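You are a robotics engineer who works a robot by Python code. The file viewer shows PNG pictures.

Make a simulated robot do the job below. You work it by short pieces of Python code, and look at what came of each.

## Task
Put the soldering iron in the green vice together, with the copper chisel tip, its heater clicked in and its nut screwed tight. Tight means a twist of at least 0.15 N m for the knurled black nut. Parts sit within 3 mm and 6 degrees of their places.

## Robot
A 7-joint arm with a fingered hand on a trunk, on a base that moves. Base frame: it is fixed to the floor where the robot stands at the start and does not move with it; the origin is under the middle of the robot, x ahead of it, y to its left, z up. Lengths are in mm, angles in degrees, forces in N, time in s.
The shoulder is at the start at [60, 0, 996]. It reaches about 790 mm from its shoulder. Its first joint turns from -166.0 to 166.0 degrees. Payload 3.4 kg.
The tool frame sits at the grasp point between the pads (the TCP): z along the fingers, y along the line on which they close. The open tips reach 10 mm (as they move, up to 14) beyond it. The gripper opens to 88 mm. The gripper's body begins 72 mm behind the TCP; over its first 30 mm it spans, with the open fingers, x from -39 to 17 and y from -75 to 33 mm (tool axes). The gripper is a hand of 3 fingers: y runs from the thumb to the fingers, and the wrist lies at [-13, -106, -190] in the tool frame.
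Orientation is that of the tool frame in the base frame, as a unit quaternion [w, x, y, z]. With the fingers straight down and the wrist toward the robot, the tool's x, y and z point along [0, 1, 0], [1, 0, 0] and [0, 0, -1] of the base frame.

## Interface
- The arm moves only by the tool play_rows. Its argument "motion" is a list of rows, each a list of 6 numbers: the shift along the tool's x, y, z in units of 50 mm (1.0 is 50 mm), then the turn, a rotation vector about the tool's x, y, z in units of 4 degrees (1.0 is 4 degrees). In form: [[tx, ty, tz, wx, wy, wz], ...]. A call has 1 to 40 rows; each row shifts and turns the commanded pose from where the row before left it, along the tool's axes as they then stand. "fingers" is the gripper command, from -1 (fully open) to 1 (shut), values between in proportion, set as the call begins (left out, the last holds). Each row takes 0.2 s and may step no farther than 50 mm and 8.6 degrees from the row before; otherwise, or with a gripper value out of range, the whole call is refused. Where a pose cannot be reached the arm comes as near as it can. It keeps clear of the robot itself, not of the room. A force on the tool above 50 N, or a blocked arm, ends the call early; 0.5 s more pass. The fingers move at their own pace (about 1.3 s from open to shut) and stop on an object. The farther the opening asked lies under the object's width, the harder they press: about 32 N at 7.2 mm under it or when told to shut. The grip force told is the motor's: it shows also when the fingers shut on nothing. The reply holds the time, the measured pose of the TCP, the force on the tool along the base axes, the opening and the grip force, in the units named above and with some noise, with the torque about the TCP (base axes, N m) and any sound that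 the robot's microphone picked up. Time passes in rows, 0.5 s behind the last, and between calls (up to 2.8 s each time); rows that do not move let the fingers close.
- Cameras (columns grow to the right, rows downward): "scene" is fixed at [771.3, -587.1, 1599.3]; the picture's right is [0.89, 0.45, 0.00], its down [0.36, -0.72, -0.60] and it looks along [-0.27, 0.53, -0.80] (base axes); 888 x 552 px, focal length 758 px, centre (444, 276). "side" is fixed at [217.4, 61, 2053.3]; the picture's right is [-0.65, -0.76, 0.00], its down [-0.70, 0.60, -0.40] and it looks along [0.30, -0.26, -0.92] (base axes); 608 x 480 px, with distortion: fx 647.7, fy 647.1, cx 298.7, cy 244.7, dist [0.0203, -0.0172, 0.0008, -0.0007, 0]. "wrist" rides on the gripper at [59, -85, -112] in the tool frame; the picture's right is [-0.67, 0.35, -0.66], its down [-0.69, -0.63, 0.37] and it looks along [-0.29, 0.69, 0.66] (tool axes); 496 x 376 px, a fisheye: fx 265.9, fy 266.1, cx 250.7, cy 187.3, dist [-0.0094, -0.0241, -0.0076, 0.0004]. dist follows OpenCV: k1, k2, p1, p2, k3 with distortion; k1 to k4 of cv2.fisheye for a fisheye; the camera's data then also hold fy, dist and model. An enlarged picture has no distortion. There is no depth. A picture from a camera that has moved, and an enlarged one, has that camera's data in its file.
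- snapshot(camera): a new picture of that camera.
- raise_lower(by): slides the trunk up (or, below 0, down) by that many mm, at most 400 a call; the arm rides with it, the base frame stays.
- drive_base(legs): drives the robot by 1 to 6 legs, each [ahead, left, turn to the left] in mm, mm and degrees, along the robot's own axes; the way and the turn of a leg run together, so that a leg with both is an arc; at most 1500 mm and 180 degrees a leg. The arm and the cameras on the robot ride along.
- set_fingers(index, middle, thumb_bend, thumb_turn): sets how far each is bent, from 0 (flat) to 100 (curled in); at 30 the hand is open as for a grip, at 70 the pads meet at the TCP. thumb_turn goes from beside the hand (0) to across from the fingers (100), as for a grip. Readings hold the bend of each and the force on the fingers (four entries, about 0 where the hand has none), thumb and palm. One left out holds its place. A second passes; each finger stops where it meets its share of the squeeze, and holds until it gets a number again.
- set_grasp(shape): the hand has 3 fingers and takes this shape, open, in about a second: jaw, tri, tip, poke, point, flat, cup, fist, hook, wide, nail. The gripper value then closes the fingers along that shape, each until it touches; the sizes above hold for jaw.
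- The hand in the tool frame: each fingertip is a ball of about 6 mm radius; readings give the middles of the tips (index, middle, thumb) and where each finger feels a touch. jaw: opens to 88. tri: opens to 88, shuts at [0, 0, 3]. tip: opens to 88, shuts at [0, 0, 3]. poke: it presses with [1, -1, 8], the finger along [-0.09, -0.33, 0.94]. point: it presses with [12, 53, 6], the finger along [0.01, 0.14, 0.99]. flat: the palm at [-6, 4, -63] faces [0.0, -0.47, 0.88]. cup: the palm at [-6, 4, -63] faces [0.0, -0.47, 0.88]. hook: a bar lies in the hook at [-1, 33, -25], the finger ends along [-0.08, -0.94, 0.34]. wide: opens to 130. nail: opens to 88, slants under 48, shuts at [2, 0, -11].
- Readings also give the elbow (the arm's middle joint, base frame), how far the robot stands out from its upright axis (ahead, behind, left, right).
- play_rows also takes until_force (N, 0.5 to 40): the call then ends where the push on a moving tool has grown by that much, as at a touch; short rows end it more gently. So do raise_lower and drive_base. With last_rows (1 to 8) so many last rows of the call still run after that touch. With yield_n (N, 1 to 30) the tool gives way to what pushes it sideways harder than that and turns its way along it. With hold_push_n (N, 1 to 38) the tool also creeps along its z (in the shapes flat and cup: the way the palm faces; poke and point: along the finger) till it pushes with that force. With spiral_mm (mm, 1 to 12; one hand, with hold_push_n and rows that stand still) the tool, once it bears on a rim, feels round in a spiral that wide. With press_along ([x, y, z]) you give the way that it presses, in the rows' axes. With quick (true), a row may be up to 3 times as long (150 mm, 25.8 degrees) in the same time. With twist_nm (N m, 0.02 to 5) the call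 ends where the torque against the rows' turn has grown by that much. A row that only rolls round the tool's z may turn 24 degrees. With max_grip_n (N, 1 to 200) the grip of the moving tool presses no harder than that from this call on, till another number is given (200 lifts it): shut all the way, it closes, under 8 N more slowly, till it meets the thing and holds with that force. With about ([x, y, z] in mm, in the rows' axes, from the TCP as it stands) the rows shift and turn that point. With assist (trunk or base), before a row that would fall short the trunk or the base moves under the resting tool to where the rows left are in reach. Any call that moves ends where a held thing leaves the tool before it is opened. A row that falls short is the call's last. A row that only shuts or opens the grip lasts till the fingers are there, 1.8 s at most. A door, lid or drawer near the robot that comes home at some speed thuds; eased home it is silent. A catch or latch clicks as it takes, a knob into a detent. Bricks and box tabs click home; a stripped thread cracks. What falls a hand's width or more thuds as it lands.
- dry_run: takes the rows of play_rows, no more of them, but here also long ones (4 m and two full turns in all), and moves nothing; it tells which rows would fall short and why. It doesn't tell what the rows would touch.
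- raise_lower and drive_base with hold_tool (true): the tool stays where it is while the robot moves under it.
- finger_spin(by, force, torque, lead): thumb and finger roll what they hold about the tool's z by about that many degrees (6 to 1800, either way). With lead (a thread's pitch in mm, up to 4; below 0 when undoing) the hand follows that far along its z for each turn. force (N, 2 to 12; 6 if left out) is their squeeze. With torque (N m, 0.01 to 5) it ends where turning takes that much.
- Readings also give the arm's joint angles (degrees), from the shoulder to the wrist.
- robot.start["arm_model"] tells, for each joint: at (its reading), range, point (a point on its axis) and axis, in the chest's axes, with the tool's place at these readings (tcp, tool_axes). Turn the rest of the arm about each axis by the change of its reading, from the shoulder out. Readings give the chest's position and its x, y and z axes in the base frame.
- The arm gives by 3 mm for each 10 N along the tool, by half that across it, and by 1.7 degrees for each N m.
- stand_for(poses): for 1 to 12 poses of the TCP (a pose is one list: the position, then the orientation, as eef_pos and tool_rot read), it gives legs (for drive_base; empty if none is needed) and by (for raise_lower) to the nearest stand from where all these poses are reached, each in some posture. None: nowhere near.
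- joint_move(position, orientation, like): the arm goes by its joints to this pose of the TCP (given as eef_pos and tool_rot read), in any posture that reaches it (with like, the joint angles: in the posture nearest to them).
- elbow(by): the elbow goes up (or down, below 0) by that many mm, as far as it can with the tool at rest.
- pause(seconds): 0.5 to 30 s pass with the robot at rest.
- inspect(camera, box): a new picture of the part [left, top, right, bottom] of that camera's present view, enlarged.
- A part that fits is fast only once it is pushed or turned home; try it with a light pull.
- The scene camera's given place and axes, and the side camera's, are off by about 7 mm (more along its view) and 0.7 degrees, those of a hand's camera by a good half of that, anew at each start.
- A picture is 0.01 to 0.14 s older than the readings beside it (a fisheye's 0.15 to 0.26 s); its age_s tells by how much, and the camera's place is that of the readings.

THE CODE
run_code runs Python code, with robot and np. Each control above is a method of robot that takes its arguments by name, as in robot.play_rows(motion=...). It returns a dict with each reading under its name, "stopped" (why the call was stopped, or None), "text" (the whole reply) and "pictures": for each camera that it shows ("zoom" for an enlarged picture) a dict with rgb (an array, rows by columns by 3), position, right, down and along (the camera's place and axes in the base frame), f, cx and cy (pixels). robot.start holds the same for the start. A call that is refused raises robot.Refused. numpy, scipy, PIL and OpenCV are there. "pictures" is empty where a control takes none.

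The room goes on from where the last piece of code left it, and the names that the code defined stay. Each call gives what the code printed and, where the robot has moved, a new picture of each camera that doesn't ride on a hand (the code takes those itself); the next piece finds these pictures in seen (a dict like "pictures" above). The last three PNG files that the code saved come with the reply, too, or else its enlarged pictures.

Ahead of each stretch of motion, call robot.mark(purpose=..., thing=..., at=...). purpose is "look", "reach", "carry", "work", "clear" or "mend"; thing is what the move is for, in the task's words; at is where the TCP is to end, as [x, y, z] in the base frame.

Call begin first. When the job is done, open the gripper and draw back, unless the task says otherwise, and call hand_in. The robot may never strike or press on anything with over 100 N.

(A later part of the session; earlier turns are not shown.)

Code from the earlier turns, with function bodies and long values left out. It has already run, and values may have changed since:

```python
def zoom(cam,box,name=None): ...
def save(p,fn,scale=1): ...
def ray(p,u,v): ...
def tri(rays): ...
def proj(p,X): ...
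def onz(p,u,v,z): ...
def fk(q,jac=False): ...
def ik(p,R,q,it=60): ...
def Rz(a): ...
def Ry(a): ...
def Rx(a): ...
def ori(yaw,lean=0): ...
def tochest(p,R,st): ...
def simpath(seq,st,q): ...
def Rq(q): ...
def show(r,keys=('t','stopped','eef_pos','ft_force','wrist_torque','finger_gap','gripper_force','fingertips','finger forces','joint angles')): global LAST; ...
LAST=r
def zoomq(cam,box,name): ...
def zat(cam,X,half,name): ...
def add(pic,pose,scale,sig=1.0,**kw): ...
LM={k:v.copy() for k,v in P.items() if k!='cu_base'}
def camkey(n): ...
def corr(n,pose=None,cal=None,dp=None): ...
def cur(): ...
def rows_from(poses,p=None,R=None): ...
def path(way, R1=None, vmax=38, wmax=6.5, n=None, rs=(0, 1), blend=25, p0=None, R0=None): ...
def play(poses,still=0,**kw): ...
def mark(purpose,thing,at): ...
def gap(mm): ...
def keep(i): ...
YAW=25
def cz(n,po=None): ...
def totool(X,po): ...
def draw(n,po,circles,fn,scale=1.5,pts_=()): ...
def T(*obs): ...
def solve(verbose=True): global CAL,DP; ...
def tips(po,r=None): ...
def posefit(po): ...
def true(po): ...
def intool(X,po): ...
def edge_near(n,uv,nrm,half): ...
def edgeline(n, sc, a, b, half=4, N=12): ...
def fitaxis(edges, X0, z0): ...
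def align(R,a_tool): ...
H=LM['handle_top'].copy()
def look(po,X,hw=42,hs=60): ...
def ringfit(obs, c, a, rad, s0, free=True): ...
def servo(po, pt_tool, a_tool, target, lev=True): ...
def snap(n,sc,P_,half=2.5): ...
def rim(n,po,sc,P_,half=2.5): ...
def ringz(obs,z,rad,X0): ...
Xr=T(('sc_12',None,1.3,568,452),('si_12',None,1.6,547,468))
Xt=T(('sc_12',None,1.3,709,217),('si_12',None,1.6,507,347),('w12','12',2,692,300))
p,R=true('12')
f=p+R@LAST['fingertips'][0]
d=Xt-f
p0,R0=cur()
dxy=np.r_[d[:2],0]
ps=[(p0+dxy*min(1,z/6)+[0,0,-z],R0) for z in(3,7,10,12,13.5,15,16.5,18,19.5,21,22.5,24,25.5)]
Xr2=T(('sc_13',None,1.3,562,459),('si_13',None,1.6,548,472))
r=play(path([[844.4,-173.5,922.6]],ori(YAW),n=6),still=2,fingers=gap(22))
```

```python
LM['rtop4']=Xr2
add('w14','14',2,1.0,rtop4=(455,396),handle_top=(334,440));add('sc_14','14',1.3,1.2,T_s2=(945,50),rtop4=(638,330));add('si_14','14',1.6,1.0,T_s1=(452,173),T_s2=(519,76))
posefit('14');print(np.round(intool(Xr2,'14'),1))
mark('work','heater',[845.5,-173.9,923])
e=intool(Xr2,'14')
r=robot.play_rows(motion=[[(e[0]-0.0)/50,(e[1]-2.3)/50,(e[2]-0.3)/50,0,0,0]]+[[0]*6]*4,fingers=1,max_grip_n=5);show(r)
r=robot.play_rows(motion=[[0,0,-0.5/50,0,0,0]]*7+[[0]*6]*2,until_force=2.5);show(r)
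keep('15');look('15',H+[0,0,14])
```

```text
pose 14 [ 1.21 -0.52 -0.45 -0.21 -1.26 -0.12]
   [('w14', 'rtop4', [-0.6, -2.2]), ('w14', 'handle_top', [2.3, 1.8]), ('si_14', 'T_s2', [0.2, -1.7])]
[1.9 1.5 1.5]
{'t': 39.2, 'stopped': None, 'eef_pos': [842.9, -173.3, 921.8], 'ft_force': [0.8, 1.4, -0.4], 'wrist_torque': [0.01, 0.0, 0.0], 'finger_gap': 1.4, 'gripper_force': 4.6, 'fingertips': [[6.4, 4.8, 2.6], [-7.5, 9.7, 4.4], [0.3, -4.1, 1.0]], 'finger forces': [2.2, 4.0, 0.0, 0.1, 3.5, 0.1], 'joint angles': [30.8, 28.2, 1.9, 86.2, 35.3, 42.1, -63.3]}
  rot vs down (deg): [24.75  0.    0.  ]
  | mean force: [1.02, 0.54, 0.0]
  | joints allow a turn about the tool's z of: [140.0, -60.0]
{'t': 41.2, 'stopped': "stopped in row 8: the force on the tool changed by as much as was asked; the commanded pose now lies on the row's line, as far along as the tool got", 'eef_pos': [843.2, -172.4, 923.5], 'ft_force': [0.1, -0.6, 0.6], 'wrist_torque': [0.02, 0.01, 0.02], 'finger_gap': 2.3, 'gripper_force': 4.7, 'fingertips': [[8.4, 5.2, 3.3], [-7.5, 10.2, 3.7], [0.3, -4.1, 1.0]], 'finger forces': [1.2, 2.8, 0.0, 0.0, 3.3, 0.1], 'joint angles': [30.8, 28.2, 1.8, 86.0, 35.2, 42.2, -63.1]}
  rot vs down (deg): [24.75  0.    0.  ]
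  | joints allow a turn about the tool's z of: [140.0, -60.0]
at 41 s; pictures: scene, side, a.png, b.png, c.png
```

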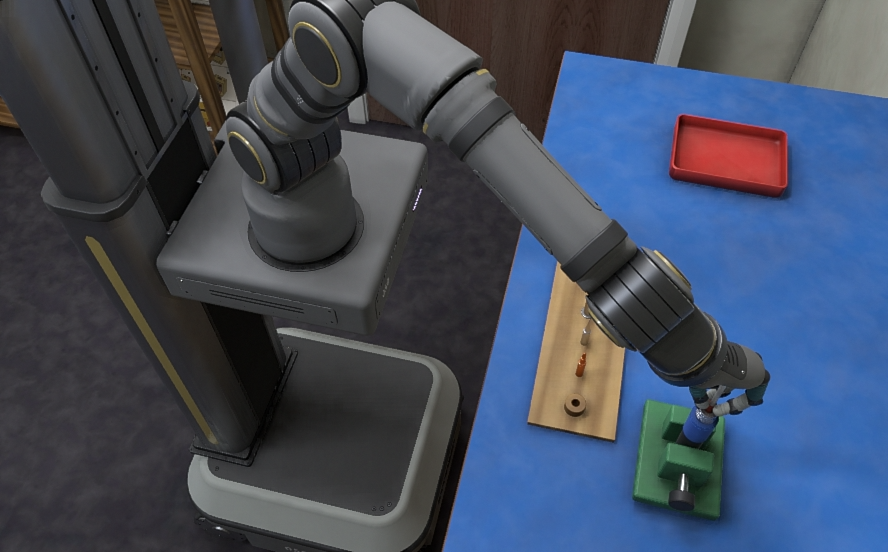

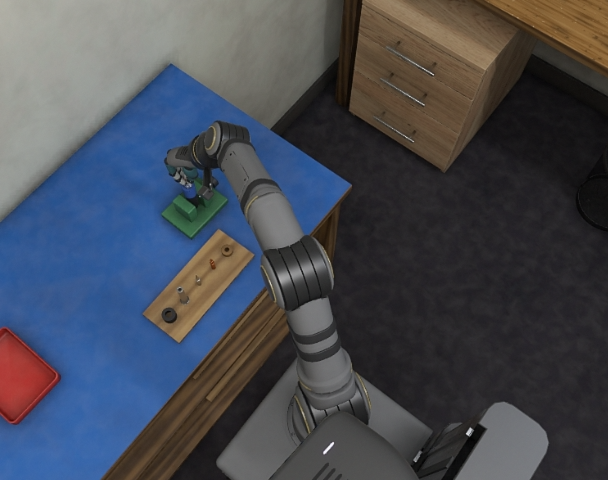

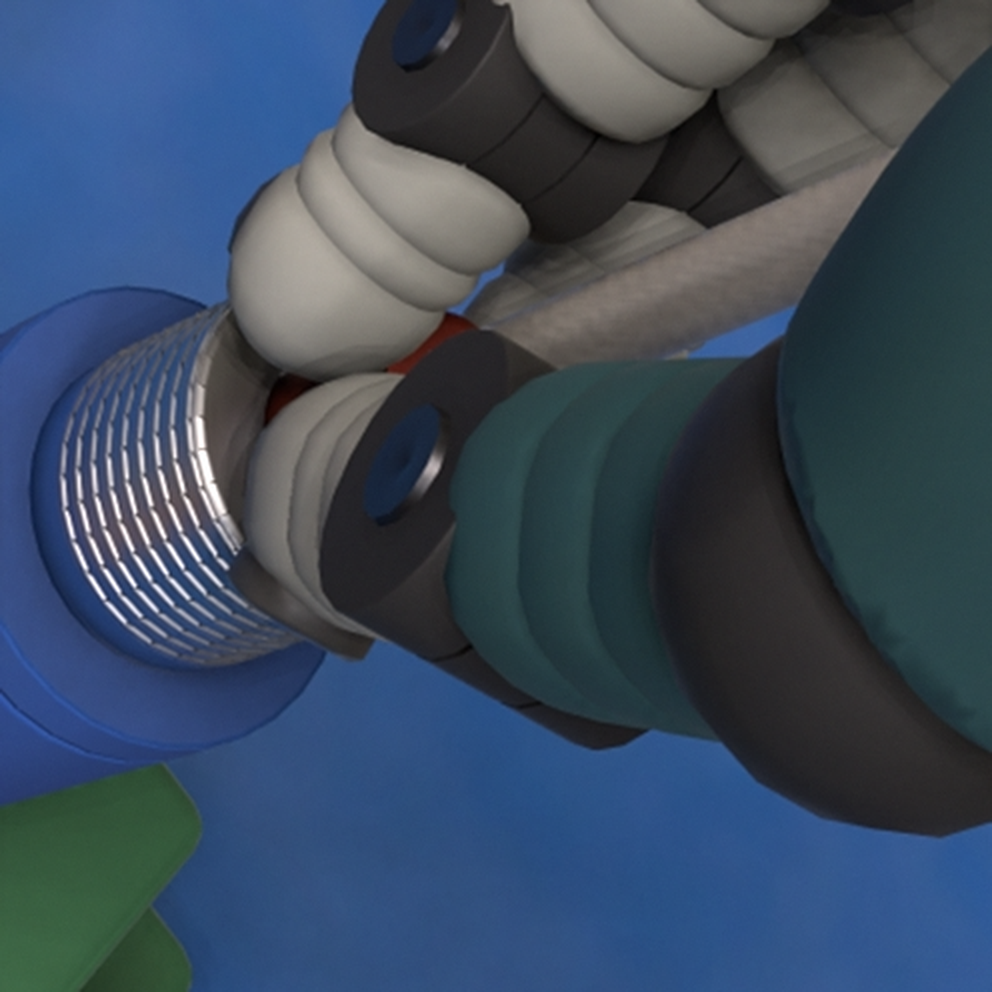

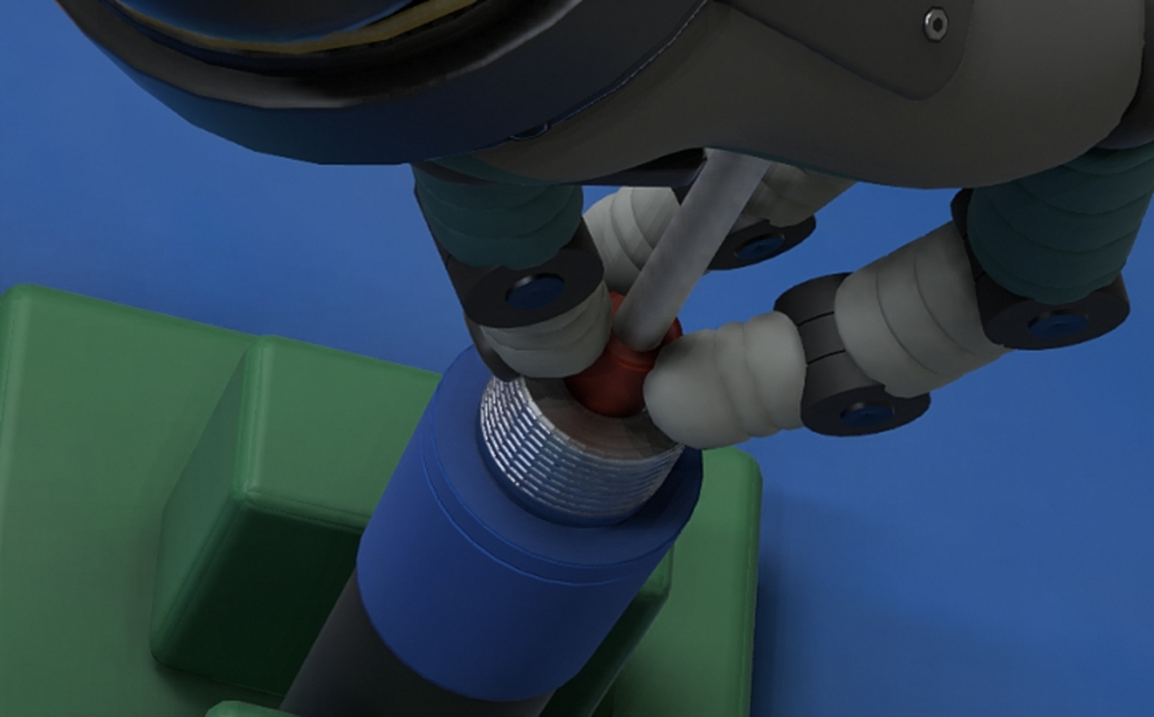

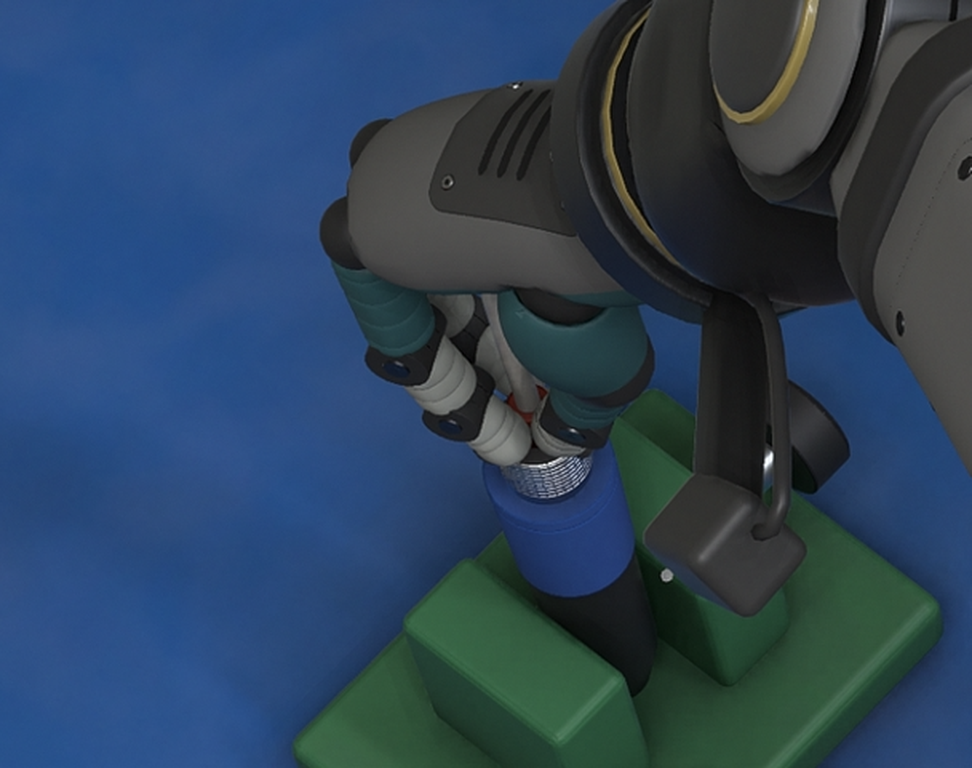

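```python
R0=ori(YAW)
mark('clear','heater',[843.5,-172.6,992])
p0,Rc=cur()
CU=np.r_[LM['cu_shoulder2'][:2],787.4]
tg=CU+[0,0,25]-R0@[0.2,2.3,0]
ps1=[(p0,Rc)]+path([[843.5,-172.6,1000],[790,-150,1000]],R0,n=7,blend=18)
ps=[(p0,Rc)]+path([[843.5,-172.6,1012],[tg[0],tg[1],915],tg],R0,blend=30,vmax=40)
for p,R in ps:print(np.round(p,1),np.round(R.T@(np.array([H[0],H[1],970.6])-p),1))
```

```text
[ 843.2 -172.4  923.5] [ -1.6   3.9 -47.1]
[ 843.2 -172.4  929.2] [ -1.6   3.8 -41.4]
[ 843.3 -172.4  945.2] [ -1.5   3.8 -25.4]
[ 843.4 -172.5  969.6] [-1.4  3.8 -1. ]
[ 838.9 -170.9  999.3] [-4.8  7.1 28.7]
[ 809.6 -159.8  987.7] [-27.1  29.1  17.1]
[ 779.8 -148.6  966.3] [-49.8  51.3  -4.3]
[ 749.3 -137.1  944.4] [-73.1  74.1 -26.2]
[ 720.7 -126.3  921.6] [-95.1  95.6 -49. ]
[ 708.5 -121.7  889.3] [-104.4  104.6  -81.3]
[ 708.3 -121.6  858.5] [-104.6  104.7 -112.1]
[ 708.3 -121.6  834.1] [-104.6  104.7 -136.5]
[ 708.3 -121.6  818.1] [-104.6  104.7 -152.5]
[ 708.3 -121.6  812.4] [-104.6  104.6 -158.2]
at 41 s; pictures: none, as the robot has not moved
```

```python
mark('clear','heater',[843.5,-172.6,995])
r=play([(p0,Rc)]+path([[843.5,-172.6,995]],R0,n=4),fingers=gap(26))
mark('reach','copper chisel tip',tg)
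r=play(path([[800,-156,995],[tg[0],tg[1],905],tg],R0,blend=35,vmax=40),still=2)
keep('16');look('16',CU+[0,0,22],hs=62)
```

```text
{'t': 43.9, 'stopped': None, 'eef_pos': [841.2, -171.3, 994.2], 'ft_force': [1.2, 0.0, 0.1], 'wrist_torque': [0.02, 0.02, -0.03], 'finger_gap': 26.3, 'gripper_force': 0.2, 'fingertips': [[7.6, 19.3, 2.9], [-8.2, 18.9, 3.9], [0.2, -18.1, 2.7]], 'finger forces': [0.0, 0.1, 0.1, 0.1, 0.0, 0.0], 'joint angles': [29.1, 24.0, -0.3, 78.6, 30.6, 52.2, -55.1]}
  rot vs down (deg): [24.75  0.    0.  ]
  | joints allow a turn about the tool's z of: [130.0, -50.0]
{'t': 46.5, 'stopped': None, 'eef_pos': [709.5, -122.5, 812.4], 'ft_force': [0.1, -0.3, 0.8], 'wrist_torque': [0.01, -0.01, -0.03], 'finger_gap': 26.3, 'gripper_force': 0.0, 'fingertips': [[7.6, 19.3, 2.9], [-8.2, 18.9, 3.9], [0.2, -18.1, 2.7]], 'finger forces': [0.1, 0.0, 0.1, 0.0, 0.1, 0.0], 'joint angles': [34.6, 15.5, 7.0, 129.3, 75.0, 22.1, -109.3]}
  rot vs down (deg): [25.16 -0.1   0.06]
  | mean force: [-0.26, 0.45, -0.65]
  | joints allow a turn about the tool's z of: [20.0, -190.0]
at 46 s; pictures: scene, side, a.png, b.png, c.png
```

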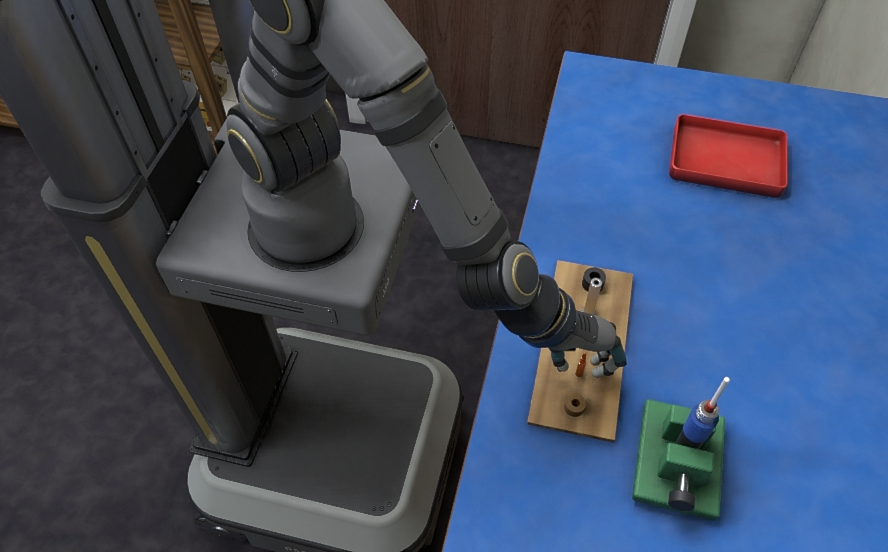

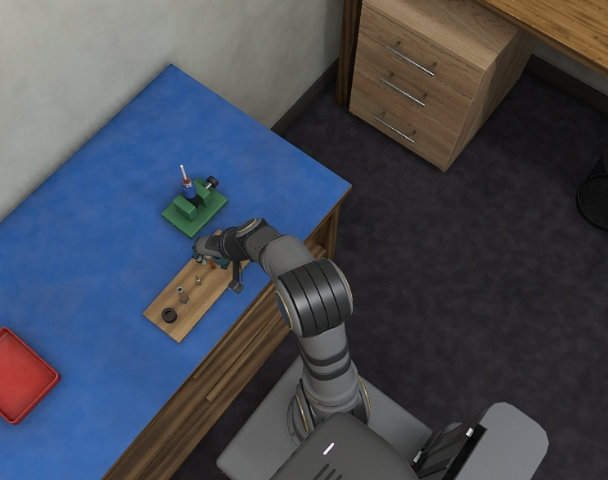

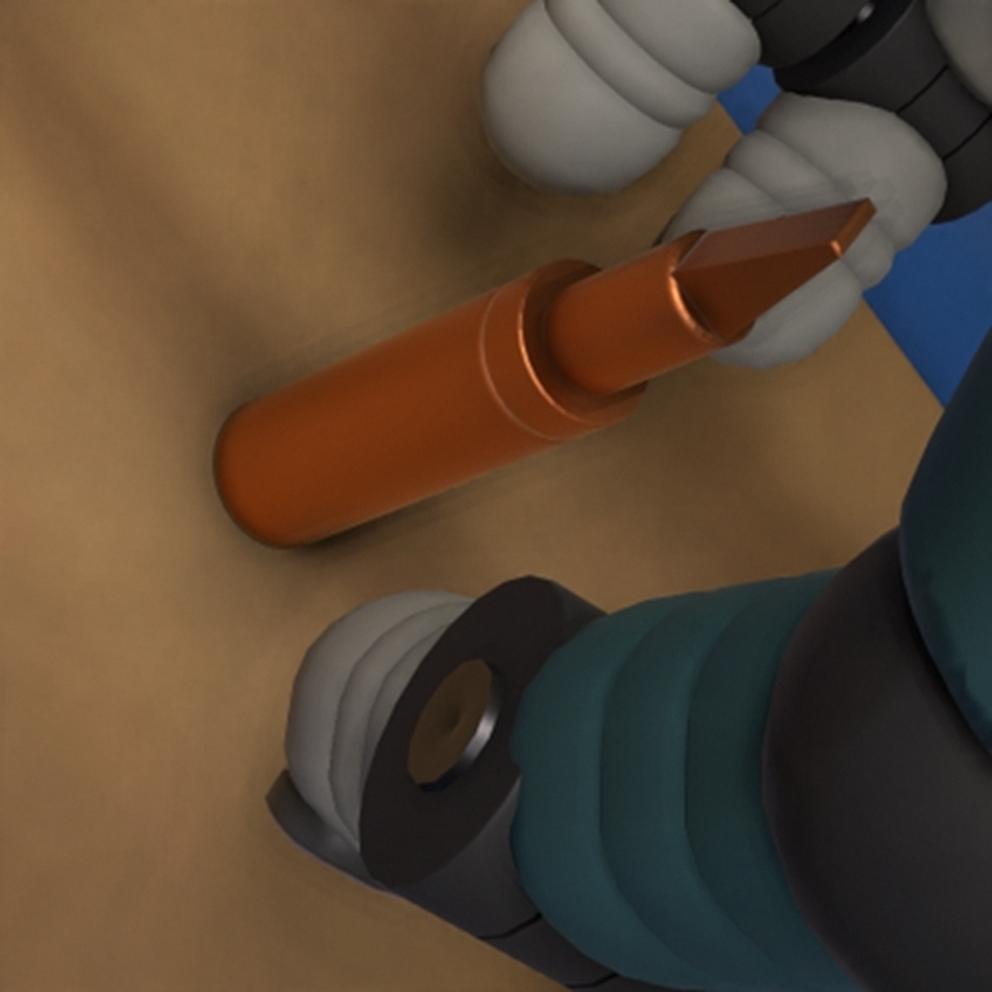

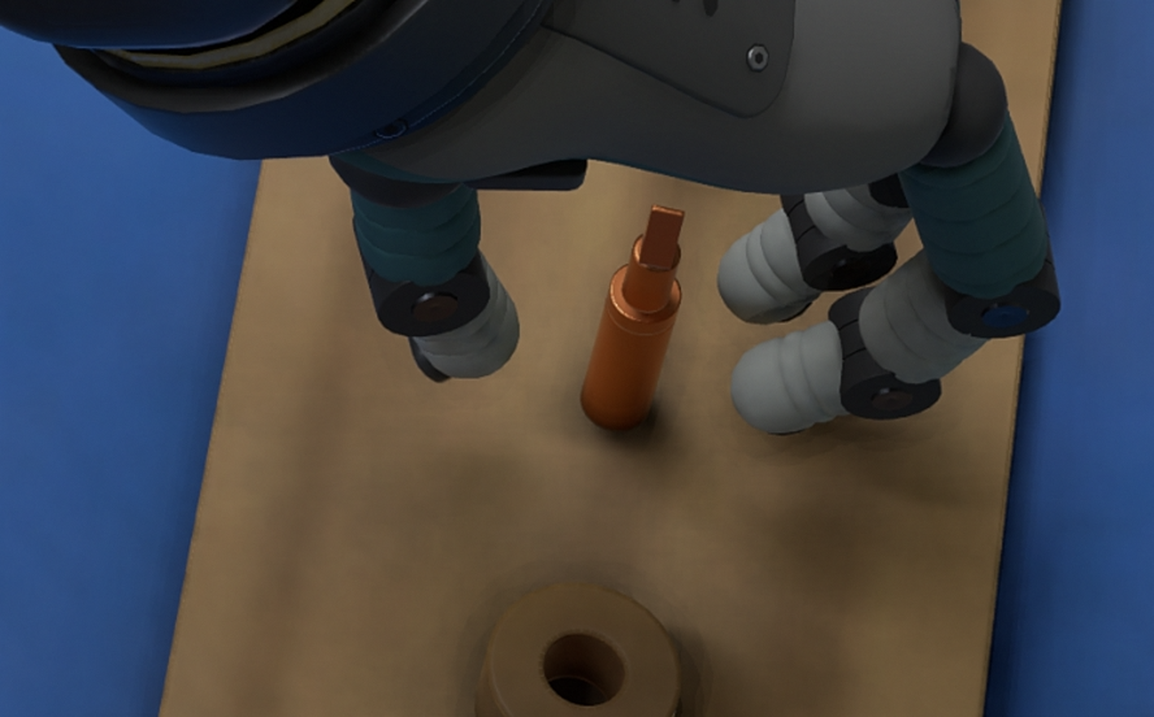

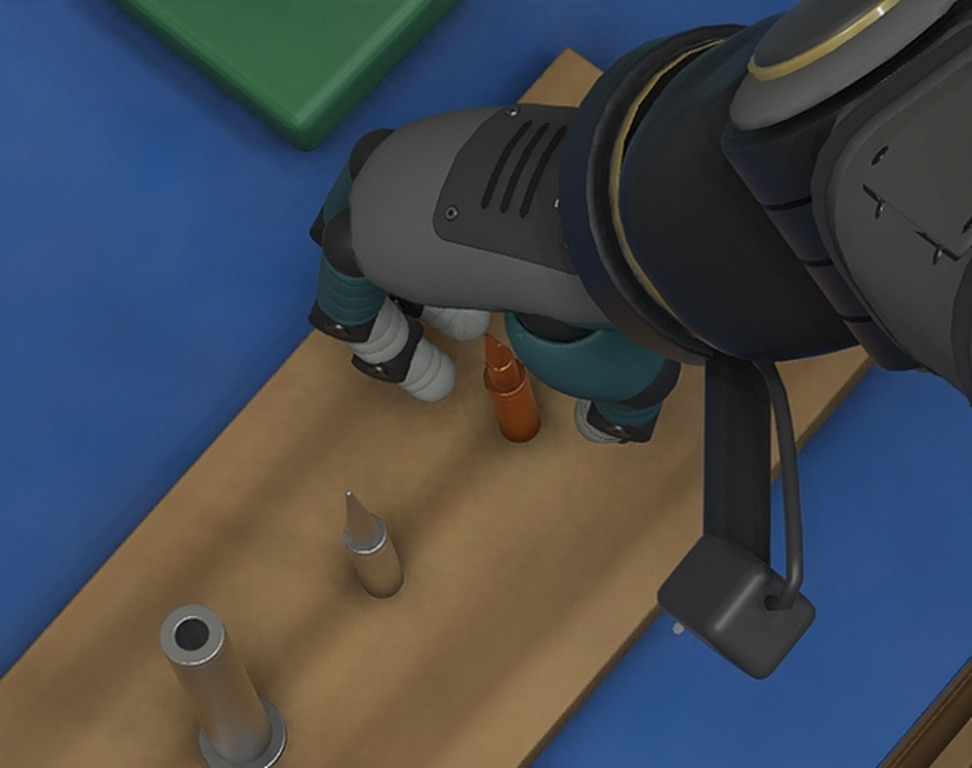

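```python
add('w16','16',2,1.0,cu_top2=(853,227),cu_shoulder2=(585,339))
add('sc_16','16',1.3,1.2,T_s2=(757,58),cu_top2=(668,209),cu_shoulder2=(646,293))
add('si_16','16',1.6,1.0,T_s1=(451,212),T_s2=(513,111))
posefit('16')
Fi=T(('sc_16',None,1.3,761,281),('si_16',None,1.6,430,376),('w16','16',2,583,96))
Fm=T(('sc_16',None,1.3,776,389),('si_16',None,1.6,465,313),('w16','16',2,765,268))
Ft=T(('sc_16',None,1.3,469,329),('si_16',None,1.6,601,417),('w16','16',2,402,706))
for X in(Fi,Fm,Ft,LM['cu_shoulder2'],CU):print(np.round(intool(X,'16'),1))
```

```text
pose 16 [ 0.47 -0.77  1.86 -0.11  0.01 -0.12]
   [('w16', 'cu_top2', [6.7, -1.9]), ('w16', 'cu_shoulder2', [-1.3, 1.8]), ('sc_16', 'cu_shoulder2', [-2.2, -0.7])]
[ 723.  -109.   811.7] [0.52 0.58 0.59]
[ 729.8 -123.1  812. ] [0.45 0.4  0.53]
[ 692.4 -131.3  811.1] [0.5  0.45 0.53]
[ 7.4 17.8  2.6]
[-8.2 18.   2.3]
[  0.1 -19.3   3.1]
[ 2.4  1.5 -2.1]
[ 2.4  1.5 26.9]
at 46 s; pictures: none, as the robot has not moved
```

```python
r=robot.play_rows(motion=[[2.5/50,0,0.5/50,0,0,0],[0]*6,[0]*6],fingers=gap(15));show(r)
keep('17');look('17',CU+[0,0,22],hs=62)
```

```text
{'t': 47.7, 'stopped': None, 'eef_pos': [708.1, -119.9, 813.8], 'ft_force': [0.5, 0.2, 0.2], 'wrist_torque': [0.01, -0.01, 0.01], 'finger_gap': 16.0, 'gripper_force': 0.0, 'fingertips': [[6.6, 14.5, 2.5], [-7.5, 10.3, 3.3], [0.1, -11.9, 2.0]], 'finger forces': [0.1, 0.0, 0.0, 0.0, 0.0, 0.0], 'joint angles': [34.5, 15.3, 7.2, 129.7, 75.6, 21.9, -109.7]}
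  rot vs down (deg): [25.22 -0.06 -0.1 ]
  | mean force: [-0.29, -0.04, -0.07]
  | joints allow a turn about the tool's z of: [20.0, -190.0]
at 48 s; pictures: scene, side, a.png, b.png, c.png
```

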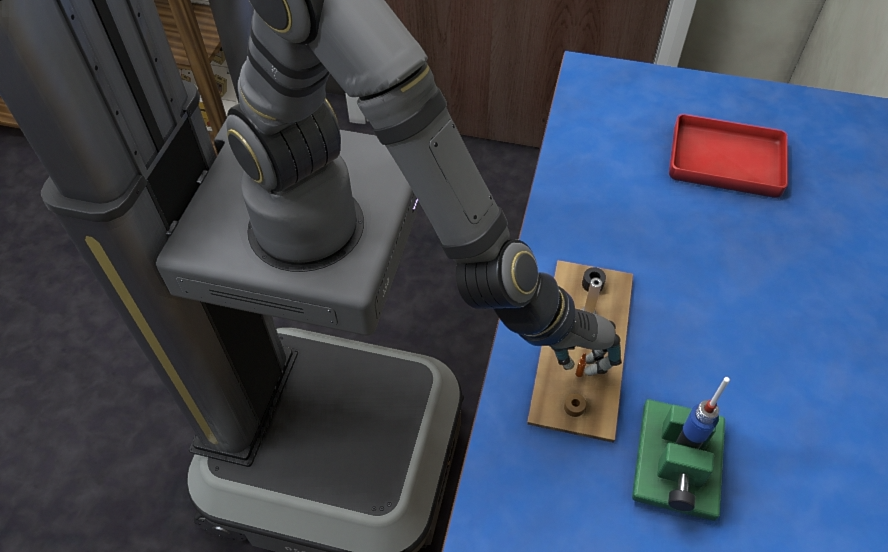

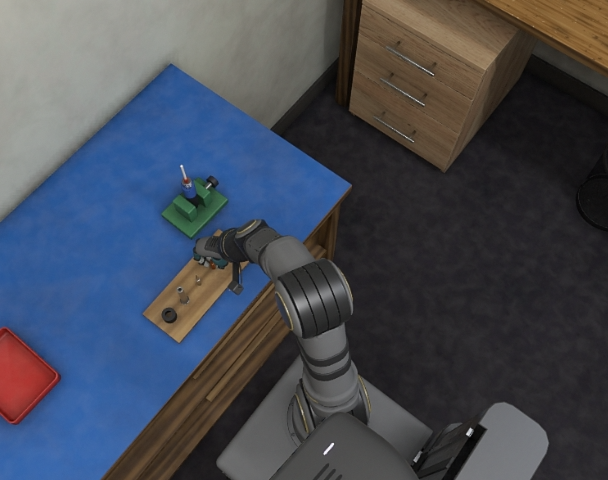

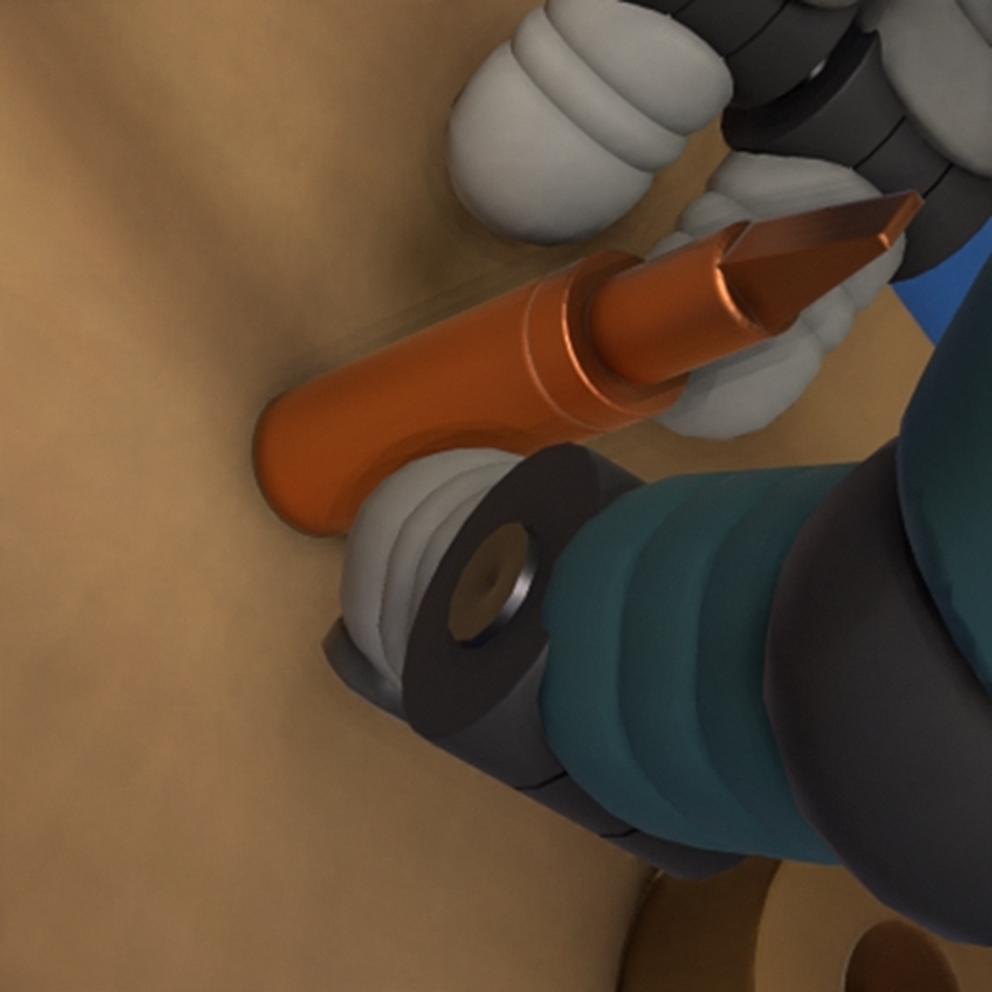

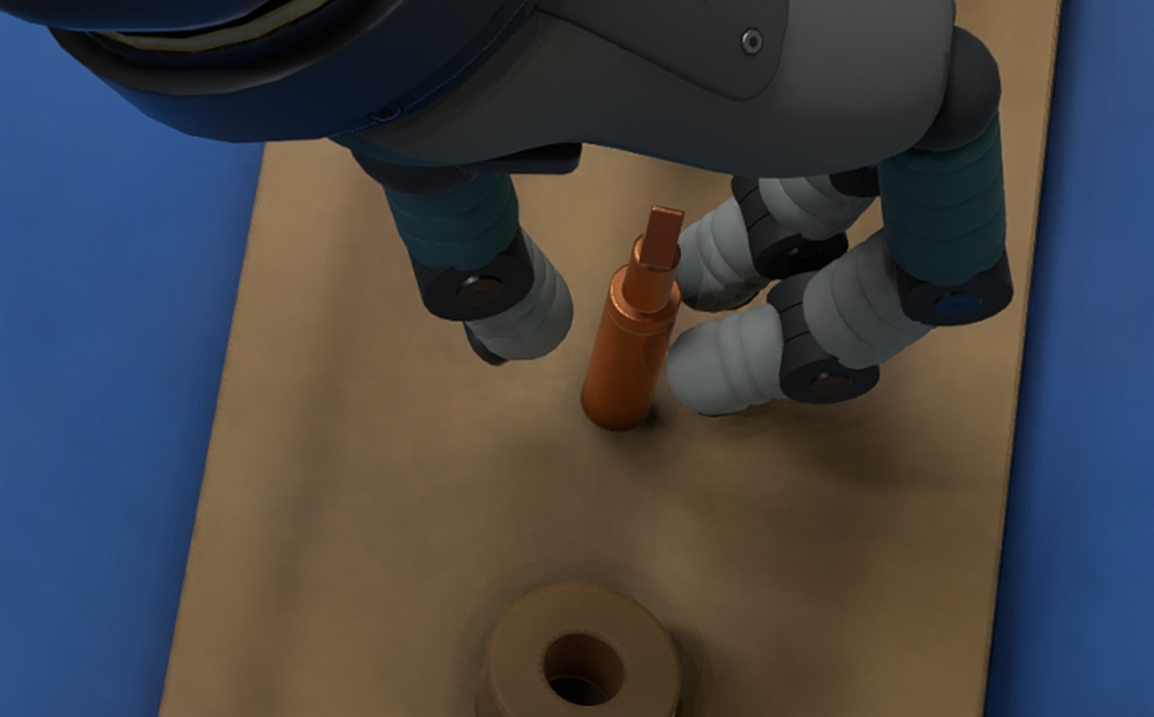

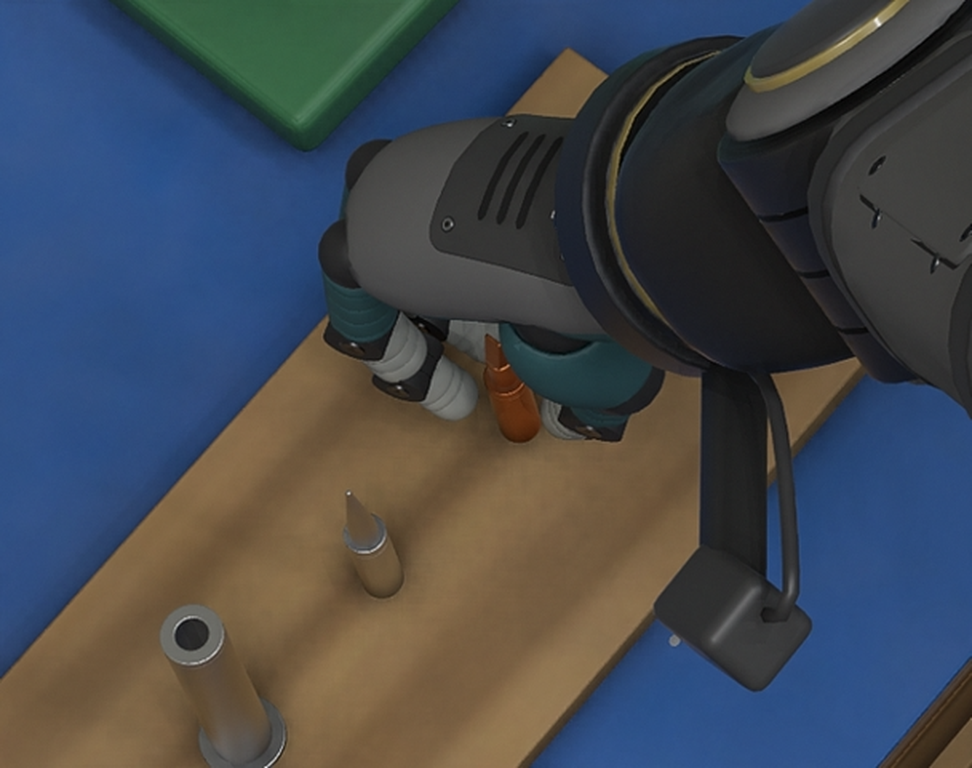

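```python
r=robot.play_rows(motion=[[0]*6]*3,fingers=1,max_grip_n=3.5);show(r)
keep('18');look('18',CU+[0,0,22],hs=62)
```

```text
{'t': 48.8, 'stopped': None, 'eef_pos': [708.3, -119.9, 813.7], 'ft_force': [0.4, 1.1, 0.1], 'wrist_torque': [-0.02, 0.01, 0.0], 'finger_gap': 3.2, 'gripper_force': 2.4, 'fingertips': [[6.5, 6.1, 3.2], [-7.3, 6.5, 3.0], [-0.8, -8.1, 2.1]], 'finger forces': [2.1, 2.3, 0.1, 0.0, 2.4, 0.0], 'joint angles': [34.5, 15.3, 7.2, 129.7, 75.6, 21.9, -109.7]}
  rot vs down (deg): [25.22 -0.06 -0.1 ]
  | mean force: [0.44, 0.3, 0.18]
  | joints allow a turn about the tool's z of: [20.0, -190.0]
at 49 s; pictures: scene, side, a.png, b.png, c.png
```

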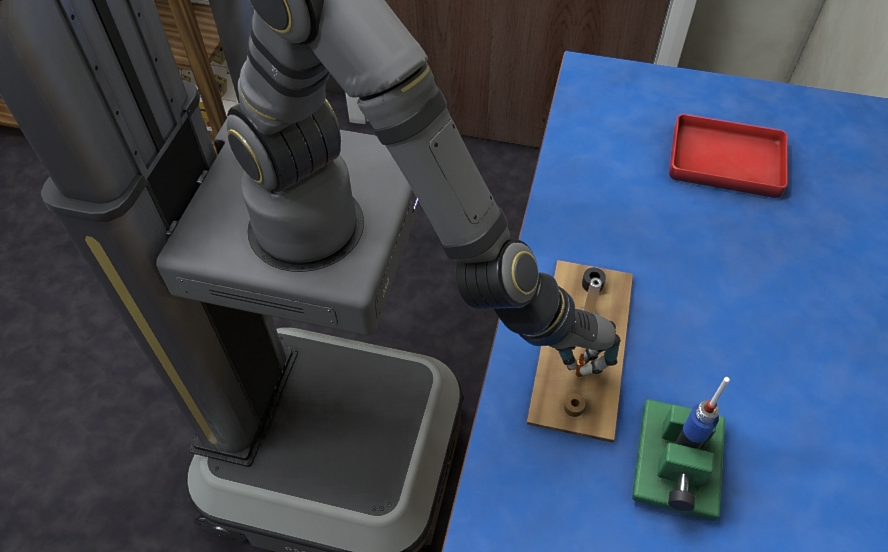

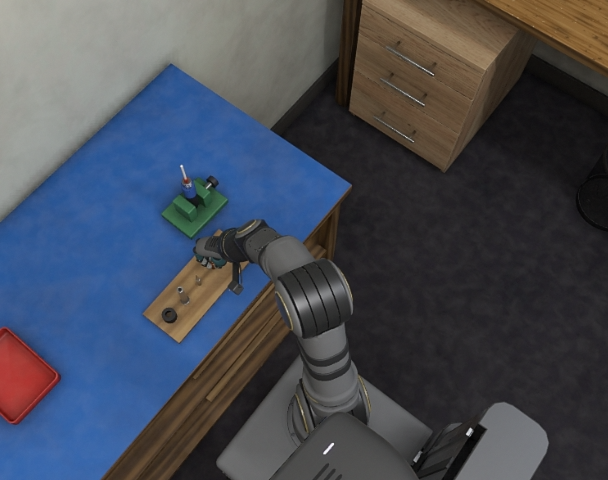

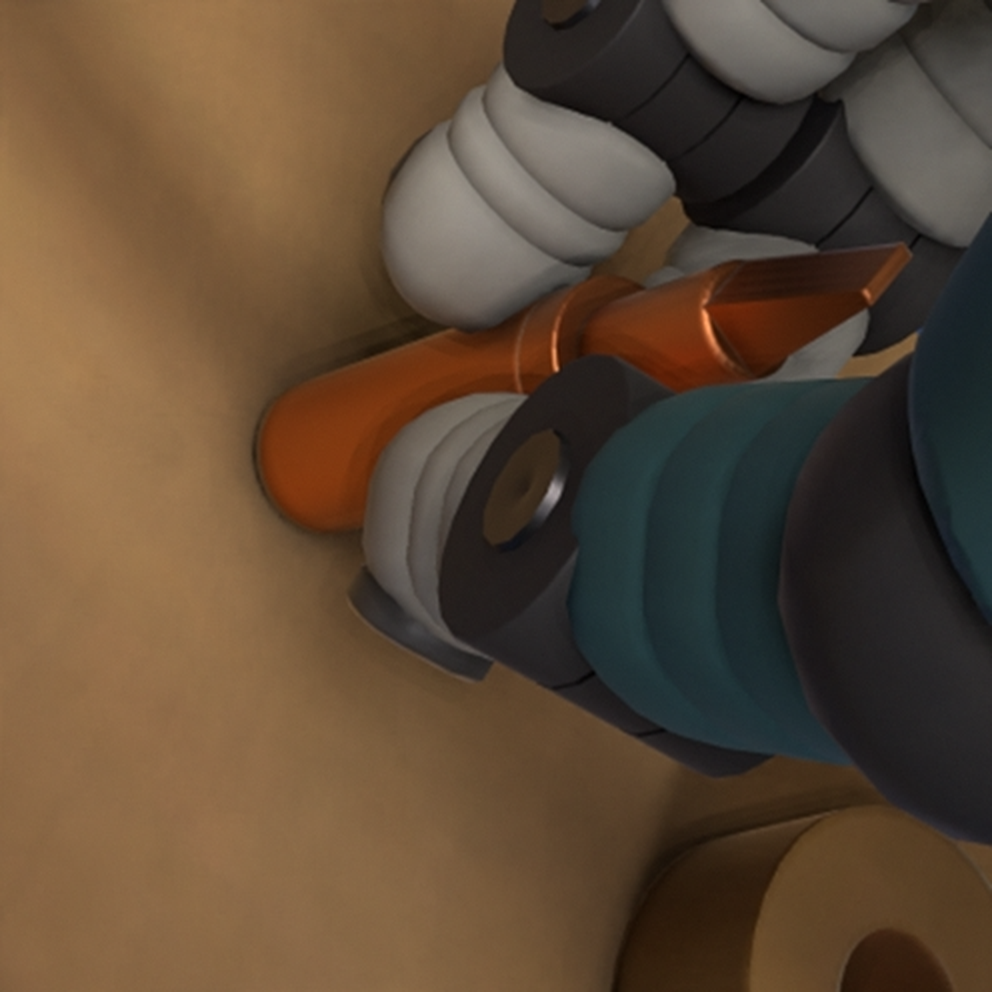

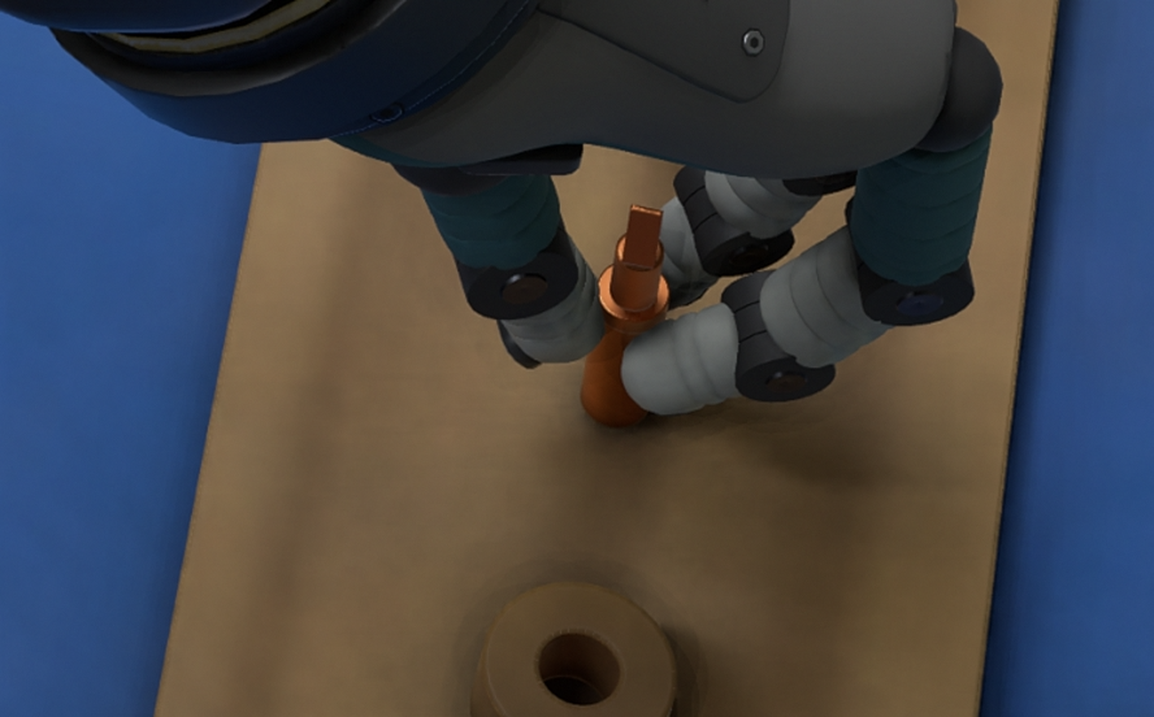

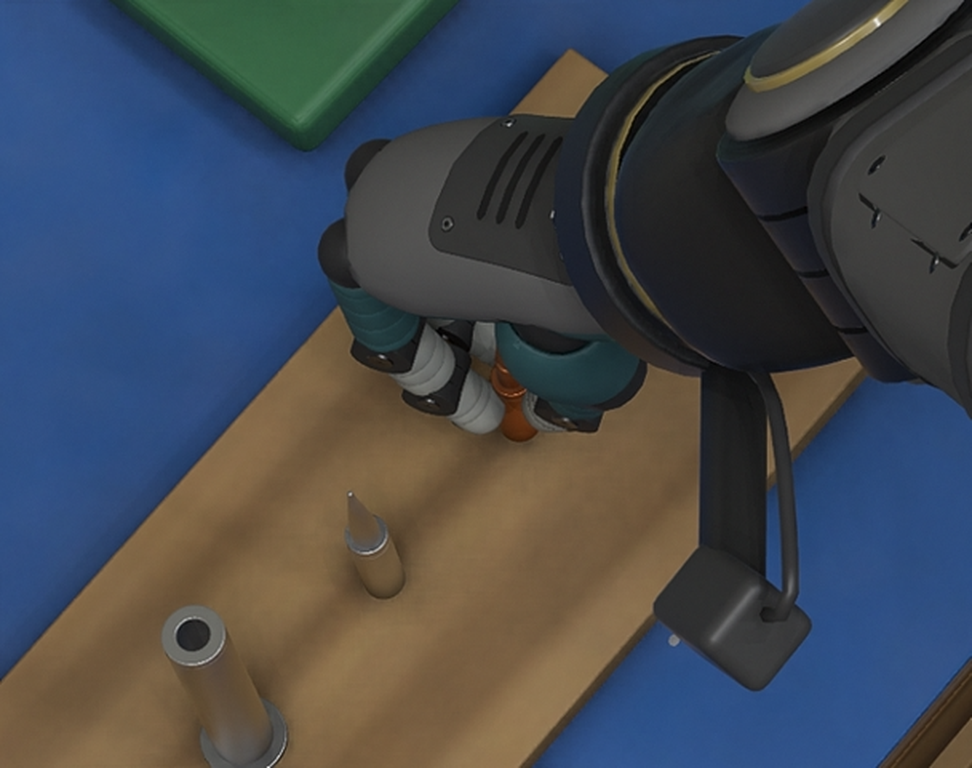

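```python
HT=np.array([847.3,-172.0,970.6])
p0,Rc=cur();R0=ori(YAW)
p1=p0+Rc@[0,1.2,0]
tg=HT+[0,0,5]-R0@[0,1.2,26.8]-[0.8,-0.2,0]
mark('carry','copper chisel tip',tg)
ps=[(p1,Rc),(p1+[0,0,3],Rc),(p1+[0,0,10],Rc),(p1+[0,0,22],Rc)]
way=[p1+[0,0,75],[790,-155,1020],[tg[0],tg[1],1022],tg]
pp=path(way,R0,blend=35,vmax=34,p0=ps[-1][0],R0=Rc)
ps+=pp[1:]
for p,R in ps:print(np.round(p,1))
r=play(ps,still=2)
keep('19');look('19',HT+[0,0,18],hw=48,hs=60)
```

```text
[ 709.4 -119.4  813.7]
[ 709.4 -119.4  816.7]
[ 709.4 -119.4  823.7]
[ 709.4 -119.4  835.7]
[ 709.4 -119.4  853.3]
[ 710.1 -119.7  873. ]
[ 716.6 -122.6  897. ]
[ 729.8 -128.4  921.9]
[ 745.6 -135.4  947.7]
[ 761.8 -142.6  974.1]
[ 778.2 -149.7  999.5]
[ 799.5 -157.7 1016.8]
[ 822.7 -165.2 1021.1]
[ 841.2 -171.  1018.1]
[ 845.4 -172.3 1007.1]
[ 845.4 -172.3 1002.4]
{'t': 52.5, 'stopped': None, 'eef_pos': [844.8, -174.8, 1000.8], 'ft_force': [0.6, -0.3, -0.2], 'wrist_torque': [0.0, 0.02, -0.05], 'finger_gap': 2.8, 'gripper_force': 3.5, 'fingertips': [[6.5, 6.1, 3.2], [-7.3, 6.5, 3.0], [0.8, -8.4, 2.6]], 'finger forces': [2.2, 2.0, 0.0, 0.0, 2.6, 0.0], 'joint angles': [29.0, 25.6, -0.8, 75.2, 30.3, 54.3, -54.9]}
  rot vs down (deg): [25.22  0.06  0.1 ]
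  | mean force: [0.34, -0.02, -0.34]
  | joints allow a turn about the tool's z of: [120.0, -40.0]
at 53 s; pictures: scene, side, a.png, b.png, c.png
```

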